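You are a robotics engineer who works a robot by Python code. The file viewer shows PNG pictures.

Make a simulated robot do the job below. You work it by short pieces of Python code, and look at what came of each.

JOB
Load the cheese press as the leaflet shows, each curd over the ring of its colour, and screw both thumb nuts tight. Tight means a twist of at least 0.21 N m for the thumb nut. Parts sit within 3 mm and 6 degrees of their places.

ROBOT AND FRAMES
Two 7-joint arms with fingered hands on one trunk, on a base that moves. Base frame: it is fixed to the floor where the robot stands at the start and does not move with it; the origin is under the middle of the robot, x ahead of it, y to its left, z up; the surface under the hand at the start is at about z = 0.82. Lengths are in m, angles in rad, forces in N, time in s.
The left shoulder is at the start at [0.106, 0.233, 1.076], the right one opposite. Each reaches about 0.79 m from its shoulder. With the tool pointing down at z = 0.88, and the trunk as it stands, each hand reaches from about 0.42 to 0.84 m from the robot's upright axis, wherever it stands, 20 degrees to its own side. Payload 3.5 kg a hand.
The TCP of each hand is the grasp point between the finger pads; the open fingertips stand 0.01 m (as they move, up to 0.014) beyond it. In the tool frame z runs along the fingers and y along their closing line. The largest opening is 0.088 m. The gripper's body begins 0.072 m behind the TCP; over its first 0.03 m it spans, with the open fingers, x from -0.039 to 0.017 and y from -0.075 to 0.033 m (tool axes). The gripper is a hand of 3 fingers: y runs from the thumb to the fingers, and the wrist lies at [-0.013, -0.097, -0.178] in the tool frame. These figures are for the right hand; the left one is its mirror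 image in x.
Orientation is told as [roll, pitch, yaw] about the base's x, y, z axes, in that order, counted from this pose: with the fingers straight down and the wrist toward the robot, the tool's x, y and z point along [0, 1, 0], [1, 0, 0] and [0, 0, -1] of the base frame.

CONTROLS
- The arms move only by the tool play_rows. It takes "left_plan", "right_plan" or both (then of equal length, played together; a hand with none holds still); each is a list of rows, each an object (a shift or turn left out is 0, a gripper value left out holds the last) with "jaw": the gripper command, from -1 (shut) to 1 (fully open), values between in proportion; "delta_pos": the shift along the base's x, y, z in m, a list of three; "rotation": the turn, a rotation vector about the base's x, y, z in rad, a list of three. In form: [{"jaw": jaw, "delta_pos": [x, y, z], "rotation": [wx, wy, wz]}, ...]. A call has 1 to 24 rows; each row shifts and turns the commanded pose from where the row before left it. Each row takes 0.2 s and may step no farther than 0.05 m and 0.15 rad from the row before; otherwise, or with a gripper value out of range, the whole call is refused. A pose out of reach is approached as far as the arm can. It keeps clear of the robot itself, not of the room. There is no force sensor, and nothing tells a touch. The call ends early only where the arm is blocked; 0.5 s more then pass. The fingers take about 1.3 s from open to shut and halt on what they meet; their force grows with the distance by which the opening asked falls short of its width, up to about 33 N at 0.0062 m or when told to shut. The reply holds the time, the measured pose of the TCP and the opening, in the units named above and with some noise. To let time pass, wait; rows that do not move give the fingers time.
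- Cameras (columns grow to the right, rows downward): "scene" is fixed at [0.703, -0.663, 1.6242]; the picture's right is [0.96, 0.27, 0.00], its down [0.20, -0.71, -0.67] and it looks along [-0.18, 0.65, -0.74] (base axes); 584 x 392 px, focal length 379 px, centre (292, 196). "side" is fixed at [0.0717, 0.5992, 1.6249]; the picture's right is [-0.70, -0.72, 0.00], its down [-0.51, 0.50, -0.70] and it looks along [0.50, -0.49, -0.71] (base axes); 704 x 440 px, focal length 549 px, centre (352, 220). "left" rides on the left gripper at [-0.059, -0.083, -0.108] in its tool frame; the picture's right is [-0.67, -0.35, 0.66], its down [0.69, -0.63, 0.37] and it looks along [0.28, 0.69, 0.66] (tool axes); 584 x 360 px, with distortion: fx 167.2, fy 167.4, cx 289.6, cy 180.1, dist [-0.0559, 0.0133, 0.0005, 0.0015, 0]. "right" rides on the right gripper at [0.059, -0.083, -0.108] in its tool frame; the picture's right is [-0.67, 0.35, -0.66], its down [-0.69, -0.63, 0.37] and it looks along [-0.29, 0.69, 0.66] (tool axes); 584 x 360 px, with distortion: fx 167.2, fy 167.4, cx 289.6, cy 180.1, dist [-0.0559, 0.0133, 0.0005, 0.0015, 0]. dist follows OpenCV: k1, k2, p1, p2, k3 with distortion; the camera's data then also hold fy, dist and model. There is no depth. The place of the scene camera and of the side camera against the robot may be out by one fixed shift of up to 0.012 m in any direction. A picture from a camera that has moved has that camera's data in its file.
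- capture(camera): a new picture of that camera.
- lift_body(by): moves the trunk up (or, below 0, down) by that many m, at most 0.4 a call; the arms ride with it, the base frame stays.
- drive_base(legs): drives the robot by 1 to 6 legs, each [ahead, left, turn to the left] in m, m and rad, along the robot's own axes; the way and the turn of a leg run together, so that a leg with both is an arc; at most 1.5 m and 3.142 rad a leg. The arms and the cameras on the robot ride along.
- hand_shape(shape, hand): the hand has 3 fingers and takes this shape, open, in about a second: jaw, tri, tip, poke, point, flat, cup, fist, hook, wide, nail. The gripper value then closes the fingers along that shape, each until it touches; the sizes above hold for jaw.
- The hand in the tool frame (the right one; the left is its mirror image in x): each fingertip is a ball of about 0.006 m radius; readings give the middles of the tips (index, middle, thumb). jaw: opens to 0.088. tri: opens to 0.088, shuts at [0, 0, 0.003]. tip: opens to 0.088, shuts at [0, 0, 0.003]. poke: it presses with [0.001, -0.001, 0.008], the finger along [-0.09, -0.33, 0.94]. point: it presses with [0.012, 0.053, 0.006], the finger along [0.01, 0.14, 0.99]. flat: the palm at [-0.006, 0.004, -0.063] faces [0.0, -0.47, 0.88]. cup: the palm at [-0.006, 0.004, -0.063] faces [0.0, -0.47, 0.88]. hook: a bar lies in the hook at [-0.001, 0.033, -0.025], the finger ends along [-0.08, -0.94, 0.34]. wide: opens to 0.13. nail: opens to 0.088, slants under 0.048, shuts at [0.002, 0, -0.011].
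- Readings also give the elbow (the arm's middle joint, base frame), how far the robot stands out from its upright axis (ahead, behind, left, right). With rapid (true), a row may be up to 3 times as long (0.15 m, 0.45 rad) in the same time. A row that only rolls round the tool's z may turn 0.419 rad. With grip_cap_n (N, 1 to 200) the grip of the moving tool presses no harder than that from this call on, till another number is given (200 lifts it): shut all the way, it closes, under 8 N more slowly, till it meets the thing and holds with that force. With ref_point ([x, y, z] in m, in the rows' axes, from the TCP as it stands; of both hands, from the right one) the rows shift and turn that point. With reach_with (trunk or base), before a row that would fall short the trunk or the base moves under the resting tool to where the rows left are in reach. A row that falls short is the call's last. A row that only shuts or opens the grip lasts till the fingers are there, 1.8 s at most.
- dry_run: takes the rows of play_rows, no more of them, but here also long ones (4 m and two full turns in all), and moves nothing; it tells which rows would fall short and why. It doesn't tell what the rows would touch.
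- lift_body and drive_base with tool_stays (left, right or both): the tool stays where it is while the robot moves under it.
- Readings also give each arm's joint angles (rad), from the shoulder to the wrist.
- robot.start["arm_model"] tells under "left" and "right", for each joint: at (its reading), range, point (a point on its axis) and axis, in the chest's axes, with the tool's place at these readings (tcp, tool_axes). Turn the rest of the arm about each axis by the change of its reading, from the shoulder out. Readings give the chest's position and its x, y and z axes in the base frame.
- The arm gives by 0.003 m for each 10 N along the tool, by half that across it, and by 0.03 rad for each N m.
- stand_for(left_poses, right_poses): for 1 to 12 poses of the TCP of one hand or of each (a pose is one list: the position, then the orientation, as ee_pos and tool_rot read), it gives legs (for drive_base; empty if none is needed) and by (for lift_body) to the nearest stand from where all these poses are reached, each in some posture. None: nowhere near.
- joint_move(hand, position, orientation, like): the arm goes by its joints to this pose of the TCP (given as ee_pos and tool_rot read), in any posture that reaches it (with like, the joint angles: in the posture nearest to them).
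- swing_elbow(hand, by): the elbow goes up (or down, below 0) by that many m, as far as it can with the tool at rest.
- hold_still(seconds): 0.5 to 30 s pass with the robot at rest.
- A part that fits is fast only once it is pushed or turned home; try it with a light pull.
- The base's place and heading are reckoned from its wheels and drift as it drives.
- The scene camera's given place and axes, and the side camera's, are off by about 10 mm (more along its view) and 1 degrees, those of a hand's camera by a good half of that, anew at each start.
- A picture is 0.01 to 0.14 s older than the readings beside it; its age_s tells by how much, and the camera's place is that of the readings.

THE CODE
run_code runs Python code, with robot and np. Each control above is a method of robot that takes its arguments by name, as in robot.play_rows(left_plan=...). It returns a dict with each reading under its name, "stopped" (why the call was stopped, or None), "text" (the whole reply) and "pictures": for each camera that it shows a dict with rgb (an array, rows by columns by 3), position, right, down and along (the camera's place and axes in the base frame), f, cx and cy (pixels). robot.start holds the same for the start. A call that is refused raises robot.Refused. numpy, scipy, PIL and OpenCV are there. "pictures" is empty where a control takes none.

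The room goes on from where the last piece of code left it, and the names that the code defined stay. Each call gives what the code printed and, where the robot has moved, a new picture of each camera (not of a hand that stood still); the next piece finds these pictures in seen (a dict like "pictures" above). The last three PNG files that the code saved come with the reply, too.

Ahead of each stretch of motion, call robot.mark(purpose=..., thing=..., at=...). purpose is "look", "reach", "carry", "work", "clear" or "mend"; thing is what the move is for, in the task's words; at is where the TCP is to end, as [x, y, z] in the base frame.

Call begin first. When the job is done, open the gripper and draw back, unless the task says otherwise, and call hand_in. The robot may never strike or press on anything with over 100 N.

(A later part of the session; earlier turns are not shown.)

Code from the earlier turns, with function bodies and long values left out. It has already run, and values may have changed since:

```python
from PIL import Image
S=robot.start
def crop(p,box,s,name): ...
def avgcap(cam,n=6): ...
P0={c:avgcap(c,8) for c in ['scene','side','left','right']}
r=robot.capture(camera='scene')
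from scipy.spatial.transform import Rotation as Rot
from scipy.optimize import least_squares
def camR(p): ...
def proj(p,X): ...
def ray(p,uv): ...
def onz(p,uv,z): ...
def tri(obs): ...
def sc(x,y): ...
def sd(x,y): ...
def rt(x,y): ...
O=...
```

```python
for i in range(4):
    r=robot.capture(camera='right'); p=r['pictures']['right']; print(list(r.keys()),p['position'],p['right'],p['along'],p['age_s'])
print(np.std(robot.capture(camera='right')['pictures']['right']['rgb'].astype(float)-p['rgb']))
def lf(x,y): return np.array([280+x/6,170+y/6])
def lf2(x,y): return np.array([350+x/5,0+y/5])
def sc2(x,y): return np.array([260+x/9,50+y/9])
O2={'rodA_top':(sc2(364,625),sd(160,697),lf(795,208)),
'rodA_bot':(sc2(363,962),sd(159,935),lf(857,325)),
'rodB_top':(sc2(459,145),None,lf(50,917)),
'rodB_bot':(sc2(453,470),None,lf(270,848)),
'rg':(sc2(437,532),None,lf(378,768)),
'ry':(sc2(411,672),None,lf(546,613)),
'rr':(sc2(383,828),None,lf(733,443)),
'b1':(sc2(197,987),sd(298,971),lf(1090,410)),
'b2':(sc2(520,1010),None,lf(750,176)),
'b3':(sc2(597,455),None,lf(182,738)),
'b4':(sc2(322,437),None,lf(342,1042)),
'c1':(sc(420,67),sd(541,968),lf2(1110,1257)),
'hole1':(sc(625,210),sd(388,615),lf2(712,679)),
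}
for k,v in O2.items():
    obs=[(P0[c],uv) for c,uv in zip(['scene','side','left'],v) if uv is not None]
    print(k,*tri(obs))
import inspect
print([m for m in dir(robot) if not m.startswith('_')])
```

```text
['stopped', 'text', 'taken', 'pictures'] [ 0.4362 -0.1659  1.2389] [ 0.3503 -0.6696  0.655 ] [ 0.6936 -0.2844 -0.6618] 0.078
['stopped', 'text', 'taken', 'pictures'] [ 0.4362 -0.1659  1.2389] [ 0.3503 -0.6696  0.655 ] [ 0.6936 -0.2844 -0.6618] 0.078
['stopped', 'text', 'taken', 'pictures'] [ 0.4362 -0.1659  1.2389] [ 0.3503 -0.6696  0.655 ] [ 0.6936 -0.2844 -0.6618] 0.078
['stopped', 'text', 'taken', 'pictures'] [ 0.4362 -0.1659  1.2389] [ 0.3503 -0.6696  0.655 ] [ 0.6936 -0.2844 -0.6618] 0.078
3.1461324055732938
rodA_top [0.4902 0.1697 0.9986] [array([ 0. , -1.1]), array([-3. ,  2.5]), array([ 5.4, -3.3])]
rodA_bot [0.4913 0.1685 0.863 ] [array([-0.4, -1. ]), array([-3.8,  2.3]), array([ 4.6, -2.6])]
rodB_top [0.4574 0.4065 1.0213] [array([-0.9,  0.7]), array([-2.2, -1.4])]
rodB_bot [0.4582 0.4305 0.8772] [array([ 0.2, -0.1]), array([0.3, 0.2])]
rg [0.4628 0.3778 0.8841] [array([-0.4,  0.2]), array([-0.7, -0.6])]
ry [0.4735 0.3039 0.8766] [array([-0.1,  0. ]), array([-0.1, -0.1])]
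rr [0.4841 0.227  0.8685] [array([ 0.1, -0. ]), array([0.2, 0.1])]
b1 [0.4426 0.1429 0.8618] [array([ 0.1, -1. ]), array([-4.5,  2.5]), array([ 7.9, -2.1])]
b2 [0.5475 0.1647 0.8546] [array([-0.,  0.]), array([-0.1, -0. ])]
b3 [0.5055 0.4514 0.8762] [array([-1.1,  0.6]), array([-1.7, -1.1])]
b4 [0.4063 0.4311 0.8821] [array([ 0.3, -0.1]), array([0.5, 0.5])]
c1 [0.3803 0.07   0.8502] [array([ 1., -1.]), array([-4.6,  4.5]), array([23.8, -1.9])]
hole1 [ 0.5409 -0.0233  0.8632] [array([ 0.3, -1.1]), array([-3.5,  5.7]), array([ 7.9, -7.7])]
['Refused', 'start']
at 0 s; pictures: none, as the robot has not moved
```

```python
cams=['scene','side','right','left']
OBS=[]
for k,v in O.items():
    for c,uv in zip(['scene','side','right'],v):
        if uv is not None: OBS.append((k,c,uv))
for k,v in O2.items():
    for c,uv in zip(['scene','side','left'],v):
        if uv is not None and not any(o[0]==k and o[1]==c for o in OBS): OBS.append((k,c,uv))
for k,xy in {'yel':(868,295),'grn':(470,218),'m2':(425,384),'m1':(260,538),'f1':(370,643),'f2':(578,263),'sp1':(534,547),'c3':(55,602)}.items():
    OBS.append((k,'left',lf2(*xy)))
names=sorted(set(o[0] for o in OBS))
def adj(p,d):
    q=dict(p); R=camR(p)
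    q['position']=p['position']+R@d[:3]; q['R']=R@Rot.from_rotvec(d[3:]).as_matrix(); return q
X0={k:tri([(P0[c],uv) for kk,c,uv in OBS if kk==k])[0] for k in names}
groups=[['mat1','mat2','mat3'],['nut1','nut2'],['hole1','hole2'],['yel','red','grn'],['m1','m2','m3'],['f1','f2','f3'],['sp1','sp2'],['w1','w2'],['c1','c2','c3'],['rodA_top','rodB_top'],['rodA_bot','rodB_bot','b1','b2','b3','b4'],['rg','ry','rr']]
def unpack(x):
    return {c:x[6*i:6*i+6] for i,c in enumerate(cams)},{k:x[24+3*i:27+3*i] for i,k in enumerate(names)}
def res(x):
    D,X=unpack(x); Q={c:adj(P0[c],D[c]) for c in cams}; r=[]
    for k,c,uv in OBS: r+=list((proj(Q[c],X[k])[0]-uv)/0.4)
    for c in cams:
        s=(0.010,0.012) if c in('scene','side') else (0.0035,0.006)
        r+=list(D[c][:3]/s[0])+list(D[c][3:]/s[1])
    for g in groups:
        zs=np.array([X[k][2] for k in g]); r+=list((zs-zs.mean())/0.0003)
    for a in 'AB': r+=list((X['rod%s_top'%a]-X['rod%s_bot'%a])[:2]/0.0003)
    return np.array(r)
x0=np.concatenate([np.zeros(24)]+[X0[k] for k in names])
sol=least_squares(res,x0,loss='soft_l1',x_scale=0.01)
D,X=unpack(sol.x)
for c in cams: print(c,D[c])
Q={c:adj(P0[c],D[c]) for c in cams}
for k in names: print(k,X[k],[(c,(proj(Q[c],X[k])[0]-uv).round(1)) for kk,c,uv in OBS if kk==k])
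```

```text
scene [ 0.0127 -0.0044 -0.0009 -0.0217 -0.0093  0.0164]
side [-0.0059  0.0075 -0.0061 -0.0134 -0.0043  0.0186]
right [-0.0028 -0.0006  0.0015 -0.0036 -0.0017 -0.0003]
left [ 0.0014 -0.0026 -0.0051  0.0002 -0.0004 -0.0006]
b1 [0.4452 0.1441 0.8308] [('scene', array([ 0. , -0.1])), ('side', array([-0.2, -0.2])), ('left', array([0.2, 0.1]))]
b2 [0.5538 0.1582 0.8309] [('scene', array([0. , 0.4])), ('left', array([-0.1,  0.1]))]
b3 [0.5104 0.4768 0.8309] [('scene', array([-0.4, -0.2])), ('left', array([-0.1, -0.2]))]
b4 [0.4026 0.4621 0.8309] [('scene', array([-0. , -0.2])), ('left', array([ 0., -0.]))]
c1 [0.3795 0.0696 0.8218] [('scene', array([ 0.4, -0.2])), ('side', array([0.2, 0.4])), ('left', array([ 0. , -0.2]))]
c2 [ 0.3735 -0.4333  0.8217] [('scene', array([-0.6, -0.1])), ('side', array([-0.4, -0.2]))]
c3 [0.8236 0.0641 0.8218] [('scene', array([ 0.4, -0.2])), ('right', array([-0.2,  0.6])), ('left', array([0.1, 0. ]))]
f1 [0.6345 0.0233 0.8618] [('scene', array([ 0.2, -0.1])), ('right', array([0. , 0.1])), ('left', array([0. , 0.1]))]
f2 [ 0.7068 -0.1591  0.8619] [('scene', array([0. , 0.3])), ('side', array([-0.1, -0.1])), ('right', array([-0.1, -0.1])), ('left', array([0.2, 0.3]))]
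f3 [ 0.4504 -0.399   0.8617] [('scene', array([-0.2, -0.5])), ('side', array([0.2, 0. ])), ('right', array([ 0.4, -0.3]))]
grn [ 0.7727 -0.1789  0.8612] [('scene', array([-0.2, -0. ])), ('right', array([ 0.7, -0.4])), ('left', array([0.1, 0.2]))]
hole1 [ 0.5455 -0.0277  0.8389] [('scene', array([ 0.4, -0.3])), ('side', array([ 0.1, -0.2])), ('right', array([-0.3, -0.3])), ('left', array([ 0.2, -0.4]))]
hole2 [ 0.5334 -0.3142  0.8393] [('scene', array([0.5, 3.2])), ('side', array([-0.3,  1.7])), ('right', array([-0.2,  0.8]))]
m1 [0.7107 0.0054 0.8718] [('scene', array([-0.1, -0.3])), ('right', array([0. , 0.3])), ('left', array([-0.2, -0.1]))]
m2 [ 0.7096 -0.0858  0.8718] [('scene', array([-0.3, -0.1])), ('right', array([0.2, 0.2])), ('left', array([-0.2,  0. ]))]
m3 [ 0.727  -0.3315  0.8719] [('scene', array([0.1, 0.1])), ('side', array([0.3, 0. ])), ('right', array([-0.3, -0.3]))]
mat1 [0.4396 0.0073 0.8349] [('scene', array([ 0.2, -0.1])), ('side', array([0.1, 0. ]))]
mat2 [ 0.4418 -0.0798  0.835 ] [('scene', array([-0.1, -0.4])), ('side', array([0.2, 0.4])), ('right', array([ 0.2, -0.1]))]
mat3 [ 0.4374 -0.1733  0.8349] [('scene', array([ 0.1, -0.1])), ('side', array([0.1, 0. ])), ('right', array([0., 0.]))]
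nut1 [ 0.4568 -0.2366  0.838 ] [('scene', array([0.1, 0.2])), ('side', array([-0.1, -0. ])), ('right', array([-0.1,  0.1]))]
nut2 [ 0.4462 -0.2747  0.8379] [('scene', array([0.1, 0.1])), ('side', array([-0. , -0.4])), ('right', array([-0.2,  0.1]))]
red [ 0.6158 -0.2863  0.8612] [('scene', array([-0. ,  0.1])), ('side', array([ 0. , -0.1])), ('right', array([-0.2, -0. ]))]
rg [0.4644 0.3955 0.8419] [('scene', array([-0.6,  0.1])), ('left', array([-0.2, -0.1]))]
rodA_bot [0.4967 0.17   0.8309] [('scene', array([ 0.1, -0.1])), ('side', array([-0., -0.])), ('left', array([ 0.1, -0.3]))]
rodA_top [0.4968 0.17   0.971 ] [('scene', array([-0. ,  0.3])), ('side', array([-0.2, -0. ])), ('left', array([0.1, 0.4]))]
rodB_bot [0.4596 0.4511 0.831 ] [('scene', array([0.1, 0.2])), ('left', array([ 2.5, -0.5]))]
rodB_top [0.4597 0.451  0.9709] [('scene', array([0.2, 0.2])), ('left', array([-1. ,  0.8]))]
rr [0.4873 0.2251 0.8419] [('scene', array([-0.5,  0. ])), ('left', array([-0.1, -0.1]))]
ry [0.4765 0.3106 0.8419] [('scene', array([-0.3,  0.2])), ('left', array([-0.2, -0. ]))]
sp1 [ 0.6273 -0.0488  0.8441] [('scene', array([0.3, 0.1])), ('side', array([-0.1,  0.1])), ('right', array([-0.1, -0.1])), ('left', array([ 0.2, -0. ]))]
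sp2 [0.7908 0.041  0.8441] [('scene', array([-0.2,  0.1])), ('right', array([ 0.1, -0.3]))]
w1 [ 0.6423 -0.347   0.8258] [('scene', array([ 0.1, -0. ])), ('right', array([-0. ,  0.2]))]
w2 [ 0.5861 -0.3964  0.8258] [('scene', array([-0.,  0.])), ('side', array([-0., -0.]))]
yel [ 0.6113 -0.1539  0.8612] [('scene', array([-0.3, -0. ])), ('side', array([0.4, 0.1])), ('right', array([ 0.2, -0.1])), ('left', array([-0.2,  0. ]))]
at 0 s; pictures: none, as the robot has not moved
```

```python
groups=[g for g in groups if g[0]!='hole1']
sol=least_squares(res,sol.x,loss='soft_l1',x_scale=0.01)
D,X=unpack(sol.x); Q={c:adj(P0[c],D[c]) for c in cams}
print(X['hole1'],X['hole2'],np.linalg.norm(X['hole1']-X['hole2']),np.linalg.norm(X['rodA_top']-X['rodB_top']))
R0=np.array([[0,1,0],[1,0,0],[0,0,-1.]]).T
AM=S['arm_model']
chestP=np.array(S['chest position']); chestR=np.array(S['chest axes']).T
def fk(hand,q):
    m=AM[hand]; R=np.eye(3); t=np.zeros(3); pts=[]
    for i in range(7):
        a=np.array(m['axis'][i]); a=a/np.linalg.norm(a); p=np.array(m['point'][i])
        Ri=Rot.from_rotvec(a*(q[i]-m['at'][i])).as_matrix()
        pts.append(R@p+t)
        t=R@(p-Ri@p)+t; R=R@Ri
    return R@np.array(m['tcp'])+t, R@np.array(m['tool_axes']).T, np.array(pts)
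p,R,pts=fk('right',AM['right']['at']); print(chestP+chestR@p, chestR@R)
def ik(hand,pos,yaw,base=(0,0,0),dz=0,n=4,q0=None):
    m=AM[hand]; lo,hi=np.array(m['range']).T
    Rb=Rot.from_euler('z',base[2]).as_matrix()
    cP=Rb@(chestP+[0,0,dz])+[base[0],base[1],0]; cR=Rb@chestR
    Rt=cR.T@Rot.from_euler('z',yaw).as_matrix()@R0; pt=cR.T@(np.array(pos)-cP)
    def f(q):
        p,R,_=fk(hand,q); return np.r_[(p-pt)*10,Rot.from_matrix(R@Rt.T).as_rotvec()]
    s=least_squares(f,np.array(m['at']) if q0 is None else q0,bounds=(lo+0.05,hi-0.05),max_nfev=60)
    return np.linalg.norm(s.fun[:3])/10,s.x
for poses in [
 [[0.44,0.007,0.835,0,0,0],[0.437,-0.173,0.835,0,0,0],[0.727,-0.33,0.855,0,0,0],[0.773,-0.179,0.85,0,0,0],[0.79,0.04,0.835,0,0,0],[0.45,-0.40,0.85,0,0,0],[0.464,0.395,0.85,0,0,0],[0.46,0.45,1.0,0,0,0],[0.497,0.17,1.0,0,0,0]],
 [[0.44,0.007,0.835,0,0,0.4],[0.437,-0.173,0.835,0,0,0],[0.727,-0.33,0.855,0,0,0],[0.773,-0.179,0.85,0,0,0],[0.79,0.04,0.835,0,0,0.4],[0.45,-0.40,0.85,0,0,0],[0.464,0.395,0.85,0,0,1.0],[0.46,0.45,1.0,0,0,1.0],[0.497,0.17,1.0,0,0,0.8]]]:
    r=robot.stand_for(right_poses=poses); print(r['text'])
```

```text
[ 0.5459 -0.0282  0.8379] [ 0.5325 -0.311   0.8481] 0.28332694294232913 0.2832793117644224
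[ 0.5138 -0.2245  1.1324] [[ 0.      1.      0.0027]
 [ 1.      0.0001 -0.0001]
 [-0.0001  0.0027 -1.    ]]
legs: [[0.075, -0.075, 0.0], [0.0, 0.0, 1.571]]
by: 0.2
legs: [[0.0, 0.15, 0.0], [0.0, 0.0, 0.262]]
by: 0.0
at 0 s; pictures: scene, side
```

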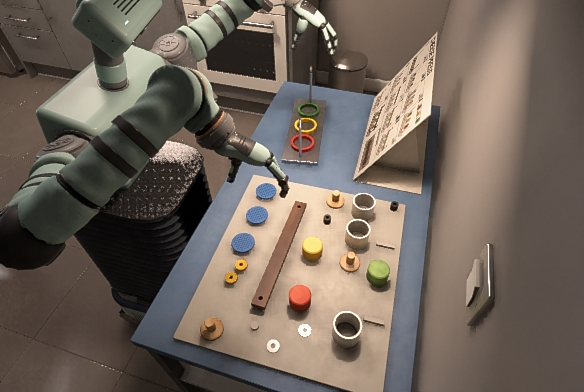

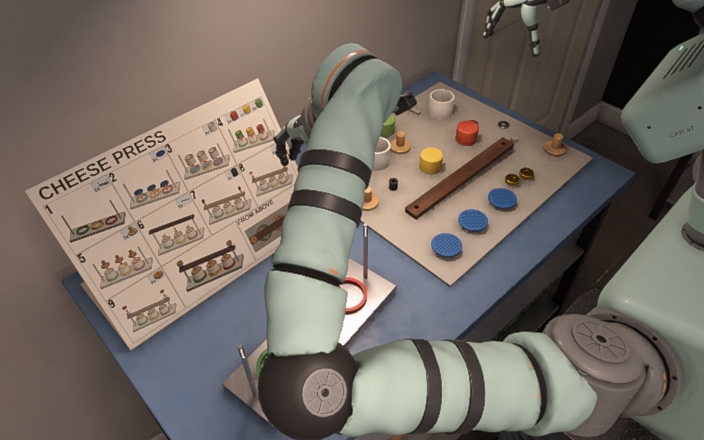

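```python
import time
t0=time.time()
def arm_info(hand):
    p,R,pts=fk(hand,AM[hand]['at'])
    return pts
pts=arm_info('right'); print(pts)
print('upper',np.linalg.norm(pts[3]-pts[1]),'fore',np.linalg.norm(pts[5]-pts[3]))
p,R,pts=fk('right',AM['right']['at']); print('wrist in tool',R.T@(pts[5]-p),R.T@(pts[6]-p), 'ax7',R.T@np.array(AM['right']['axis'][6]))
sh=chestP+chestR@pts[1]; print(sh)
W=R.T@(pts[5]-p)
L=np.linalg.norm(pts[3]-pts[1])+np.linalg.norm(pts[5]-pts[3])
K={'mat1':[0.44,0.007,0.835],'mat3':[0.437,-0.173,0.835],'m3':[0.727,-0.33,0.86],'m1':[0.71,0.005,0.86],'grn':[0.773,-0.179,0.85],'sp2':[0.79,0.04,0.835],'f3':[0.45,-0.40,0.85],'w1':[0.642,-0.347,0.83],'w2':[0.586,-0.396,0.83],'rg':[0.464,0.395,0.845],'rr':[0.487,0.225,0.845],'B':[0.46,0.45,0.98],'A':[0.497,0.17,0.98]}
for base in [(0,0,0),(0,0.15,0),(0,0.25,0),(0,0.15,0.26),(0,0.2,0.15)]:
    print(base)
    Rb=Rot.from_euler('z',base[2]).as_matrix(); s=Rb@sh+[base[0],base[1],0]
    for k,v in K.items():
        ys=np.arange(-180,181,10); ok=[]
        for y in ys:
            w=np.array(v)+Rot.from_euler('z',y,degrees=True).as_matrix()@R0@W
            if np.linalg.norm(w-s)<L*0.97: ok.append(y)
        print('  ',k,(min(ok),max(ok)) if ok else None,end=';')
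    print()
```

```text
[[ 0.0358 -0.1731  0.0005]
 [ 0.0532 -0.2319  0.0286]
 [ 0.0869 -0.3045  0.0703]
 [ 0.1804 -0.457   0.1856]
 [ 0.2287 -0.3976  0.2435]
 [ 0.299  -0.2369  0.3272]
 [ 0.342  -0.2369  0.2928]]
upper 0.3024877683477466 fore 0.2873334822118717
wrist in tool [-0.0127 -0.0969 -0.1779] [-0.0127 -0.0638 -0.1339] ax7 [0.     0.6019 0.7986]
[ 0.1049 -0.2322  1.0809]
(0, 0, 0)
   mat1 (np.int64(-180), np.int64(180));   mat3 (np.int64(-180), np.int64(180));   m3 (np.int64(-60), np.int64(30));   m1 (np.int64(-10), np.int64(40));   grn None;   sp2 None;   f3 (np.int64(-180), np.int64(180));   w1 (np.int64(-110), np.int64(70));   w2 (np.int64(-140), np.int64(90));   rg None;   rr (np.int64(-20), np.int64(110));   B None;   A (np.int64(-40), np.int64(120));
(0, 0.15, 0)
   mat1 (np.int64(-180), np.int64(180));   mat3 (np.int64(-180), np.int64(180));   m3 None;   m1 (np.int64(-60), np.int64(60));   grn None;   sp2 None;   f3 (np.int64(-180), np.int64(180));   w1 (np.int64(-100), np.int64(30));   w2 (np.int64(-120), np.int64(40));   rg (np.int64(-20), np.int64(110));   rr (np.int64(-100), np.int64(170));   B (np.int64(20), np.int64(80));   A (np.int64(-180), np.int64(180));
(0, 0.25, 0)
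   mat1 (np.int64(-180), np.int64(180));   mat3 (np.int64(-180), np.int64(180));   m3 None;   m1 (np.int64(-70), np.int64(50));   grn None;   sp2 None;   f3 (np.int64(-150), np.int64(40));   w1 (np.int64(-70), np.int64(-20));   w2 (np.int64(-90), np.int64(-10));   rg (np.int64(-70), np.int64(150));   rr (np.int64(-180), np.int64(180));   B (np.int64(-40), np.int64(130));   A (np.int64(-180), np.int64(180));
(0, 0.15, 0.26)
   mat1 (np.int64(-180), np.int64(180));   mat3 (np.int64(-180), np.int64(180));   m3 (np.int64(-80), np.int64(10));   m1 (np.int64(-90), np.int64(90));   grn (np.int64(-70), np.int64(30));   sp2 (np.int64(-40), np.int64(40));   f3 (np.int64(-180), np.int64(180));   w1 (np.int64(-120), np.int64(40));   w2 (np.int64(-140), np.int64(40));   rg (np.int64(-50), np.int64(150));   rr (np.int64(-180), np.int64(180));   B (np.int64(-20), np.int64(120));   A (np.int64(-180), np.int64(180));
(0, 0.2, 0.15)
   mat1 (np.int64(-180), np.int64(180));   mat3 (np.int64(-180), np.int64(180));   m3 None;   m1 (np.int64(-80), np.int64(70));   grn (np.int64(-40), np.int64(0));   sp2 (np.int64(-20), np.int64(20));   f3 (np.int64(-180), np.int64(180));   w1 (np.int64(-100), np.int64(20));   w2 (np.int64(-120), np.int64(20));   rg (np.int64(-60), np.int64(150));   rr (np.int64(-180), np.int64(180));   B (np.int64(-30), np.int64(130));   A (np.int64(-180), np.int64(180));
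at 0 s; pictures: none, as the robot has not moved
```

```python
def Rz(a): return Rot.from_euler('z',a).as_matrix()
def virt(base,pos,yaw):
    return Rz(-base[2])@(np.array(pos)-[base[0],base[1],0]), yaw-base[2]
def dry(path,base=(0,0,0),start=None):
    p=np.array(S['right_ee_pos']); y=0; rows=[]
    if start is not None: p,y=np.array(start[0]),start[1]
    for pos,yaw in path:
        q,yy=virt(base,pos,yaw)
        rows.append({'delta_pos':list(map(float,q-p)),'rotation':[0,0,float(yy-y)]}); p,y=q,yy
    return robot.dry_run(right_plan=rows)
d=np.radians
base=(0,0.15,0.35)
r=dry([([0.44,0.007,0.95],d(20)),([0.44,0.007,0.835],d(20)),([0.44,0.007,1.0],d(20)),([0.464,0.395,1.0],d(50)),([0.464,0.395,0.845],d(50))],base)
print(r.keys()); print(r['text'])
for nm in 'AB':
  for sg in (1,-1):
    path=[(K[nm],d(40))]+[(K[nm],d(40+sg*10*i)) for i in range(1,18)]
    print(nm,sg,dry(path,base)['text'])
```

```text
dict_keys(['stopped', 'text', 'right hand would fall short', 'right fingertips at the last pose, as now bent (base frame)', 'pictures'])
right hand would fall short: row 1, 2, 3, 4, 5 (row 1: joint 4 at its end (1 is at the shoulder); short by 0.044 m and 0.0 rad; another posture of the arm reaches the last pose; with reach_with the robot looks for a place from which the rows are in reach)
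right fingertips at the last pose, as now bent (base frame): [[0.56, 0.1, 0.844], [0.568, 0.088, 0.843], [0.477, 0.046, 0.845]]
A 1 right hand would fall short: row 4, 5, 6, 7, 8, 9, 10, 11, 12, 13, 14, 15, 16, 17, 18 (row 4: joint 7 at its end (1 is at the shoulder); short by 0.0 m and 0.07 rad; another posture of the arm reaches the last pose; with reach_with the robot looks for a place from which the rows are in reach)
right fingertips at the last pose, as now bent (base frame): [[0.426, -0.165, 0.979], [0.423, -0.151, 0.978], [0.523, -0.143, 0.98]]
A -1 every row is in reach
right fingertips at the last pose, as now bent (base frame): [[0.434, -0.18, 0.979], [0.426, -0.169, 0.978], [0.517, -0.127, 0.98]]
B 1 right hand would fall short: row 6, 7, 8, 9, 10, 11, 12, 13, 14, 15, 16, 17, 18 (row 6: joint 7 at its end (1 is at the shoulder); short by 0.002 m and 0.209 rad; no clear posture reaches the last pose from here; it does with the base 0.2 m ahead and 0.0 to the left; with reach_with the robot looks for a place from which the rows are in reach)
right fingertips at the last pose, as now bent (base frame): [[0.488, 0.111, 0.979], [0.484, 0.124, 0.978], [0.584, 0.133, 0.98]]
B -1 right hand would fall short: row 8, 9, 10, 11, 12, 13, 14, 15, 16, 17, 18 (row 8: the arm would meet the robot's body; short by 0.0 m and 0.209 rad; no clear posture reaches the last pose from here; it does with the base 0.2 m ahead and 0.0 to the left; with reach_with the robot looks for a place from which the rows are in reach)
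right fingertips at the last pose, as now bent (base frame): [[0.495, 0.095, 0.979], [0.487, 0.107, 0.978], [0.579, 0.149, 0.98]]
at 0 s; pictures: scene, side
```

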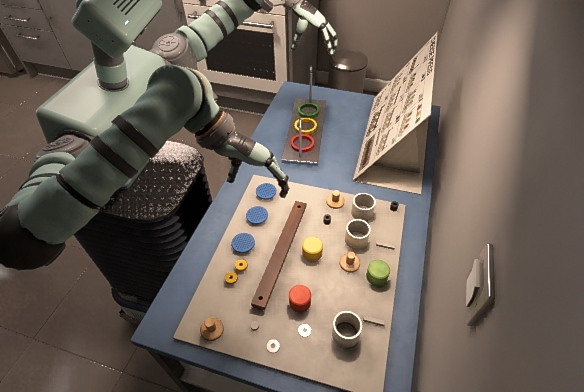

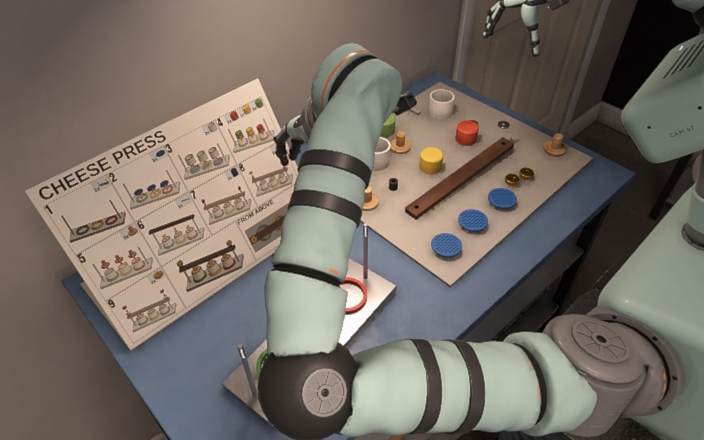

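```python
def dry(path,base=(0,0,0),park=(-0.13,0.27,-0.1,0.3)):
    p=np.array(S['right_ee_pos']); y=0; rows=[{'delta_pos':[0,0,0],'rotation':[0,0,0]}]
    for pos,yaw in path:
        q,yy=virt(base,pos,yaw)
        rows.append({'delta_pos':list(map(float,q-p)),'rotation':[0,0,float(yy-y)]}); p,y=q,yy
    L=[{'delta_pos':list(park[:3]),'rotation':[0,0,park[3]]}]+[{'delta_pos':[0,0,0]} for i in range(len(rows)-1)]
    r=robot.dry_run(right_plan=rows,left_plan=L)
    return ' | '.join(l for l in r['text'].split('\n') if 'fingertips' not in l)[:330]
def up(p,z): return [p[0],p[1],z]
K['mat2']=[0.442,-0.08,0.835]; K['nut1']=[0.457,-0.237,0.835]; K['nut2']=[0.446,-0.275,0.835]
for base in [(0,0.15,0.18),(-0.02,0.15,0.26),(0,0.2,0.2)]:
    print('BASE',base)
    print('mat1',dry([(up(K['mat1'],0.9),d(45)),(K['mat1'],d(45)),(up(K['mat1'],0.88),d(45)),([0.48,0.1,1.0],d(30)),(up(K['rg'],1.0),d(25)),(K['rg'],d(25)),(up(K['rg'],1.0),d(25)),(up(K['rr'],1.0),d(0)),(K['rr'],d(0)),(up(K['rr'],1.0),d(0))],base))
    print('mat2',dry([(up(K['mat2'],0.9),d(45)),(K['mat2'],d(45)),(up(K['mat3'],0.9),d(35)),(K['mat3'],d(35))],base))
    print('far',dry([(up(K['m3'],0.95),d(-15)),(K['m3'],d(-15)),(K['grn'],d(-10)),(up(K['grn'],1.0),d(-10)),(K['sp2'],d(10)),(up(K['sp2'],0.95),d(10)),(K['w1'],d(-20)),(K['w2'],d(-20)),(K['f3'],d(-20)),(K['nut2'],d(0)),(K['nut1'],d(0))],base))
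    for nm in 'AB':
      for sg in (1,-1):
        path=[(K[nm],d(40))]+[(K[nm],d(40+sg*10*i)) for i in range(1,18)]
        t=dry(path,base); print(nm,sg,t[:34],t[t.find('('):][:110])
```

```text
BASE (0, 0.15, 0.18)
mat1 every row is in reach
mat2 right hand would fall short: row 2, 4, 5 (row 2: joint 7 at its end (1 is at the shoulder); short by 0.042 m and 0.087 rad; another posture of the arm reaches the last pose; with reach_with the robot looks for a place from which the rows are in reach)
far right hand would fall short: row 2 (row 2: joint 7 at its end (1 is at the shoulder); short by 0.031 m and 0.035 rad; another posture of the arm reaches the last pose; with reach_with the robot looks for a place from which the rows are in reach)
A 1 right hand would fall short: row 5 (row 5: joint 7 at its end (1 is at the shoulder); short by 0.0 m and 0.087 rad; another posture of the arm re
A -1 every row is in reach h
B 1 right hand would fall short: row 6 (row 6: joint 7 at its end (1 is at the shoulder); short by 0.001 m and 0.157 rad; no clear posture reaches th
B -1 right hand would fall short: row 6 (row 6: the arm would meet the robot's body; short by 0.0 m and 0.209 rad; no clear posture reaches the last p
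BASE (-0.02, 0.15, 0.26)
mat1 every row is in reach
mat2 right hand would fall short: row 2, 3, 4, 5 (row 2: joint 7 at its end (1 is at the shoulder); short by 0.059 m and 0.105 rad; another posture of the arm reaches the last pose; with reach_with the robot looks for a place from which the rows are in reach)
far right hand would fall short: row 2, 3, 5 (row 2: joint 7 at its end (1 is at the shoulder); short by 0.053 m and 0.052 rad; another posture of the arm reaches the last pose; with reach_with the robot looks for a place from which the rows are in reach)
A 1 right hand would fall short: row 5 (row 5: joint 7 at its end (1 is at the shoulder); short by 0.0 m and 0.122 rad; another posture of the arm re
A -1 every row is in reach h
B 1 right hand would fall short: row 6 (row 6: joint 7 at its end (1 is at the shoulder); short by 0.002 m and 0.157 rad; no clear posture reaches th
B -1 right hand would fall short: row 7 (row 7: the arm would meet the robot's body; short by 0.0 m and 0.175 rad; no clear posture reaches the last p
BASE (0, 0.2, 0.2)
mat1 every row is in reach
mat2 right hand would fall short: row 2, 3, 4, 5 (row 2: joint 7 at its end (1 is at the shoulder); short by 0.104 m and 0.209 rad; another posture of the arm reaches the last pose; with reach_with the robot looks for a place from which the rows are in reach)
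far right hand would fall short: row 2, 3, 4, 5, 6, 9 (row 2: joint 7 at its end (1 is at the shoulder); short by 0.108 m and 0.087 rad; another posture of the arm reaches the last pose; with reach_with the robot looks for a place from which the rows are in reach)
A 1 right hand would fall short: row 5 (row 5: joint 7 at its end (1 is at the shoulder); short by 0.0 m and 0.175 rad; another posture of the arm re
A -1 every row is in reach h
B 1 right hand would fall short: row 6 (row 6: joint 7 at its end (1 is at the shoulder); short by 0.002 m and 0.087 rad; no clear posture reaches th
B -1 right hand would fall short: row 9 (row 9: the arm would meet the robot's body; short by 0.0 m and 0.175 rad; no clear posture reaches the last p
at 0 s; pictures: scene, side
```

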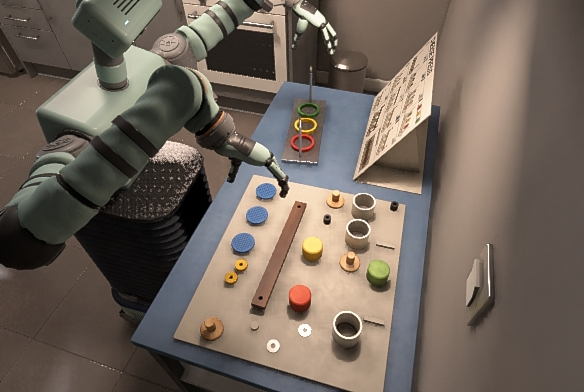

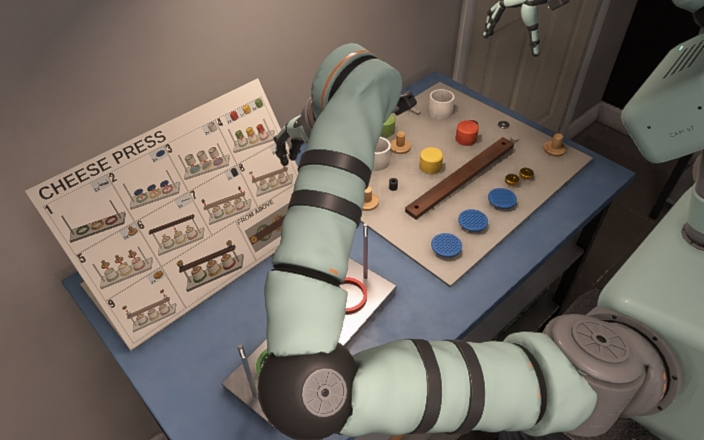

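```python
m=AM['right']; q0=np.array(m['at'])
p0,R_0,_=fk('right',q0)
sols=[]
for a in np.linspace(-2.8,2.8,5):
  for b in np.linspace(-2.8,2.8,5):
    def f(w):
        p,R,_=fk('right',np.r_[q0[:4],w]); return Rot.from_matrix(R@R_0.T).as_rotvec()
    s=least_squares(f,[a,-1.9,b])
    w=(s.x+np.pi)%(2*np.pi)-np.pi
    if s.cost<1e-8 and not any(np.allclose(w,u,atol=1e-2) for u in sols): sols.append(w)
print(sols)
# analytic-ish: for given elbow height preference solve IK
def ik2(pos,yaw,base,q0,ez,hand='right'):
    m=AM[hand]
    Rb=Rz(base[2]); cP=Rb@chestP+[base[0],base[1],0]; cR=Rb@chestR
    Rt=cR.T@Rz(yaw)@R0; pt=cR.T@(np.array(pos)-cP)
    def f(q):
        p,R,pts=fk(hand,q); return np.r_[(p-pt)*10,Rot.from_matrix(R@Rt.T).as_rotvec(),0.3*((cP+cR@pts[3])[2]-ez)]
    s=least_squares(f,q0,max_nfev=80)
    return np.linalg.norm(s.fun[:3])/10,s.x
base=(0,0.15,0.18)
for lab,qq in [('now',q0)]+[('flip',np.r_[q0[:4],w]) for w in sols if w[1]<0]:
    print(lab)
    for k,y in [('mat1',45),('mat2',45),('mat3',20),('m3',-15),('grn',-10),('sp2',10),('w2',-20),('f3',-20),('rg',25),('rr',0),('A',70),('A',0),('A',-70),('B',80),('B',0)]:
        out=[]
        for ez in (1.0,1.15):
            e,q=ik2(K[k],d(y),base,qq,ez); out.append((round(e,3),q.round(2)))
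        print(' ',k,y,*out)
```

```text
[array([-2.185 ,  1.8914, -2.7744]), array([ 2.1687, -1.8914,  1.5793])]
now
  mat1 45 (np.float64(0.0), array([ 0.51,  1.38, -0.37,  2.46, -2.45,  1.26, -2.94])) (np.float64(0.0), array([ 1.83,  1.67, -1.94,  2.49, -2.52,  0.71, -2.33]))
  mat2 45 (np.float64(0.0), array([ 3.  ,  2.51, -2.93,  2.35, -2.25,  1.18, -3.44])) (np.float64(0.0), array([ 1.91,  1.97, -2.11,  2.41, -2.06,  0.53, -2.93]))
  mat3 20 (np.float64(0.0), array([ 2.65,  2.64, -2.58,  2.36, -2.37,  1.19, -3.24])) (np.float64(0.0), array([ 1.78,  2.23, -2.05,  2.41, -2.25,  0.58, -2.64]))
  m3 -15 (np.float64(0.0), array([ 0.96,  1.18, -0.26,  0.93, -2.54,  1.32, -3.28])) (np.float64(0.0), array([ 1.97,  1.3 , -2.55,  0.93, -0.77,  0.51, -3.2 ]))
  grn -10 (np.float64(0.0), array([ 1.18,  1.02, -0.56,  0.98, -2.63,  1.33, -3.04])) (np.float64(0.0), array([ 1.99,  1.06, -2.48,  0.98, -1.1 ,  0.51, -2.75]))
  sp2 10 (np.float64(0.0), array([ 1.4 ,  0.68, -0.75,  0.84, -2.6 ,  1.24, -3.09])) (np.float64(0.0), array([ 2.06,  0.5 , -2.89,  0.83, -0.04,  0.44, -3.36]))
  w2 -20 (np.float64(0.0), array([ 0.09,  1.37,  0.24,  1.45, -2.38,  1.21, -3.01])) (np.float64(0.0), array([ 1.99,  1.86, -2.36,  1.48, -1.74,  0.49, -2.61]))
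  f3 -20 (np.float64(0.0), array([ 2.6 ,  2.7 , -2.3 ,  1.89, -2.41,  1.27, -3.15])) (np.float64(0.0), array([ 1.76,  2.37, -2.04,  1.93, -1.99,  0.62, -2.66]))
  rg 25 (np.float64(0.0), array([ 1.6 ,  0.16, -1.17,  1.49, -3.05,  1.84, -2.4 ])) (np.float64(0.0), array([ 2.14,  0.22, -1.79,  1.49, -2.29,  1.21, -1.78]))
  rr 0 (np.float64(0.0), array([ 1.48,  0.58, -1.17,  1.98, -3.26,  2.29, -2.25])) (np.float64(0.0), array([ 2.02,  0.64, -1.76,  1.98, -2.58,  1.63, -1.54]))
  A 70 (np.float64(0.0), array([ 1.31,  0.82, -0.51,  1.98, -2.37,  1.86, -3.53])) (np.float64(0.0), array([ 1.84,  1.18, -1.29,  2.  , -1.75,  1.1 , -3.21]))
  A 0 (np.float64(0.0), array([ 1.51,  0.68, -0.75,  2.08, -3.82,  3.14, -3.22])) (np.float64(0.0), array([ 1.9 ,  0.92, -1.24,  2.09, -2.65,  2.09, -2.12]))
  A -70 (np.float64(0.0), array([ 2.07,  0.62, -1.43,  1.62, -3.05,  3.14, -1.95])) (np.float64(0.0), array([ 2.07,  0.62, -1.44,  1.62, -3.05,  3.14, -1.95]))
  B 80 (np.float64(0.0), array([ 1.6 , -0.16, -0.35,  1.14, -3.05,  1.94, -3.87])) (np.float64(0.0), array([ 2.08,  0.28, -1.37,  1.17, -1.69,  1.09, -3.3 ]))
  B 0 (np.float64(0.0), array([ 1.71, -0.64,  0.09,  0.93, -6.02,  3.93, -4.53])) (np.float64(0.0), array([ 2.2 , -0.03, -1.34,  0.96, -2.56,  1.96, -2.16]))
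flip
  mat1 45 (np.float64(0.0), array([ 0.51,  1.38, -0.37,  2.46,  1.39, -1.26,  0.9 ])) (np.float64(0.0), array([ 1.83,  1.67, -1.94,  2.49,  0.98, -0.71,  1.18]))
  mat2 45 (np.float64(0.0), array([-0.05,  1.37,  0.2 ,  2.36,  1.61, -1.17,  0.45])) (np.float64(0.0), array([ 1.91,  1.97, -2.11,  2.41,  1.35, -0.53,  0.48]))
  mat3 20 (np.float64(0.0), array([ 2.65,  2.64, -2.58,  2.36,  1.43, -1.19,  0.56])) (np.float64(0.0), array([ 1.78,  2.23, -2.05,  2.41,  1.19, -0.58,  0.8 ]))
  m3 -15 (np.float64(0.0), array([ 0.96,  1.18, -0.26,  0.93,  1.34, -1.32,  0.6 ])) (np.float64(0.0), array([ 1.97,  1.3 , -2.55,  0.93,  2.63, -0.51,  0.2 ]))
  grn -10 (np.float64(0.0), array([ 1.18,  1.02, -0.56,  0.98,  1.26, -1.33,  0.85])) (np.float64(0.0), array([ 1.99,  1.06, -2.48,  0.98,  2.3 , -0.51,  0.65]))
  sp2 10 (np.float64(0.0), array([ 1.4 ,  0.68, -0.75,  0.84,  1.23, -1.24,  0.74])) (np.float64(0.0), array([ 2.06,  0.5 , -2.89,  0.83,  3.32, -0.44,  0.  ]))
  w2 -20 (np.float64(0.0), array([ 0.09,  1.37,  0.24,  1.45,  1.42, -1.21,  0.79])) (np.float64(0.0), array([ 1.99,  1.86, -2.36,  1.48,  1.65, -0.49,  0.79]))
  f3 -20 (np.float64(0.0), array([ 2.6 ,  2.71, -2.3 ,  1.89,  1.44, -1.28,  0.7 ])) (np.float64(0.0), array([ 1.76,  2.37, -2.04,  1.93,  1.47, -0.62,  0.8 ]))
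  rg 25 (np.float64(0.0), array([ 1.6 ,  0.16, -1.17,  1.49,  1.26, -1.84,  1.91])) (np.float64(0.0), array([ 2.14,  0.22, -1.79,  1.49,  1.52, -1.21,  2.03]))
  rr 0 (np.float64(0.0), array([ 1.48,  0.58, -1.17,  1.98,  1.55, -2.29,  2.56])) (np.float64(0.0), array([ 2.02,  0.64, -1.76,  1.98,  1.54, -1.63,  2.58]))
  A 70 (np.float64(0.0), array([ 1.31,  0.82, -0.51,  1.98,  1.95, -1.86,  0.79])) (np.float64(0.0), array([ 1.84,  1.18, -1.28,  2.  ,  1.99, -1.1 ,  0.53]))
  A 0 (np.float64(0.0), array([ 1.51,  0.68, -0.75,  2.08,  2.46, -3.14,  3.06])) (np.float64(0.0), array([ 1.9 ,  0.92, -1.24,  2.09,  1.91, -2.09,  2.45]))
  A -70 (np.float64(0.0), array([ 2.07,  0.62, -1.43,  1.62,  3.23, -3.14,  4.34])) (np.float64(0.0), array([ 2.07,  0.62, -1.44,  1.62,  3.23, -3.14,  4.34]))
  B 80 (np.float64(0.0), array([ 1.6 , -0.16, -0.35,  1.15,  1.35, -1.94,  0.53])) (np.float64(0.0), array([ 2.08,  0.28, -1.37,  1.17,  2.04, -1.09,  0.43]))
  B 0 (np.float64(0.0), array([ 1.71, -0.64,  0.09,  0.93,  0.26, -2.35,  1.75])) (np.float64(0.0), array([ 2.2 , -0.03, -1.34,  0.96,  1.86, -1.96,  2.26]))
at 0 s; pictures: none, as the robot has not moved
```

```python
base=(0,0.15,0.18)
for k in ['mat1','mat2','mat3','m3','grn','sp2','m1','w1','w2','f3','nut1','rg','rr']:
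    s=''
    for y in (-60,-45,-30,-15,0,15,30,45,60):
        t=dry([([0.55,0.1,1.02],d(10)),(up(K[k],0.92),d(y)),(K[k],d(y))],base)
        s+=' %d:%s'%(y,'ok' if 'every' in t else t[t.find('(')+8:][:9].replace(' ',''))
    print(k,s)
crop(P0['scene'],(170,80,320,210),7,'a.png')
crop(P0['side'],(250,30,430,200),6,'b.png')
crop(P0['side'],(470,0,590,70),8,'c.png')
```

```text
mat1  -60:ok -45:ok -30:ok -15:joint4a 0:joint4, 15:joint4, 30:joint4, 45:ok 60:joint7a
mat2  -60:ok -45:joint4, -30:joint4, -15:joint4, 0:joint4a 15:joint2, 30:ok 45:joint7a 60:joint7a
mat3  -60:ok -45:ok -30:joint2, -15:joint2, 0:ok 15:ok 30:joint7a 45:joint7a 60:joint7a
m3  -60:ok -45:ok -30:ok -15:joint7a 0:joint7a 15:joint7a 30:joint7a 45:joint7a 60:joint7a
grn  -60:ok -45:ok -30:ok -15:ok 0:joint7a 15:joint7a 30:joint7a 45:joint7a 60:joint7a
sp2  -60:thearmi -45:ok -30:ok -15:ok 0:ok 15:joint7a 30:joint7a 45:joint7a 60:joint7a
m1  -60:ok -45:ok -30:ok -15:ok 0:ok 15:ok 30:joint7a 45:joint7a 60:joint7a
w1  -60:ok -45:ok -30:ok -15:ok 0:joint7a 15:joint7a 30:joint7a 45:joint7a 60:joint7a
w2  -60:ok -45:ok -30:ok -15:ok 0:joint7a 15:joint7a 30:joint7a 45:joint7a 60:joint7a
f3  -60:ok -45:ok -30:ok -15:joint7a 0:joint7a 15:joint7a 30:joint7a 45:joint7a 60:joint7a
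nut1  -60:ok -45:ok -30:ok -15:ok 0:ok 15:joint7a 30:joint7a 45:joint7a 60:joint7a
rg  -60:thearmw -45:thearmw -30:thearmw -15:ok 0:ok 15:ok 30:ok 45:ok 60:ok
rr  -60:ok -45:ok -30:ok -15:ok 0:ok 15:ok 30:ok 45:ok 60:ok
at 0 s; pictures: scene, side, a.png, b.png, c.png
```

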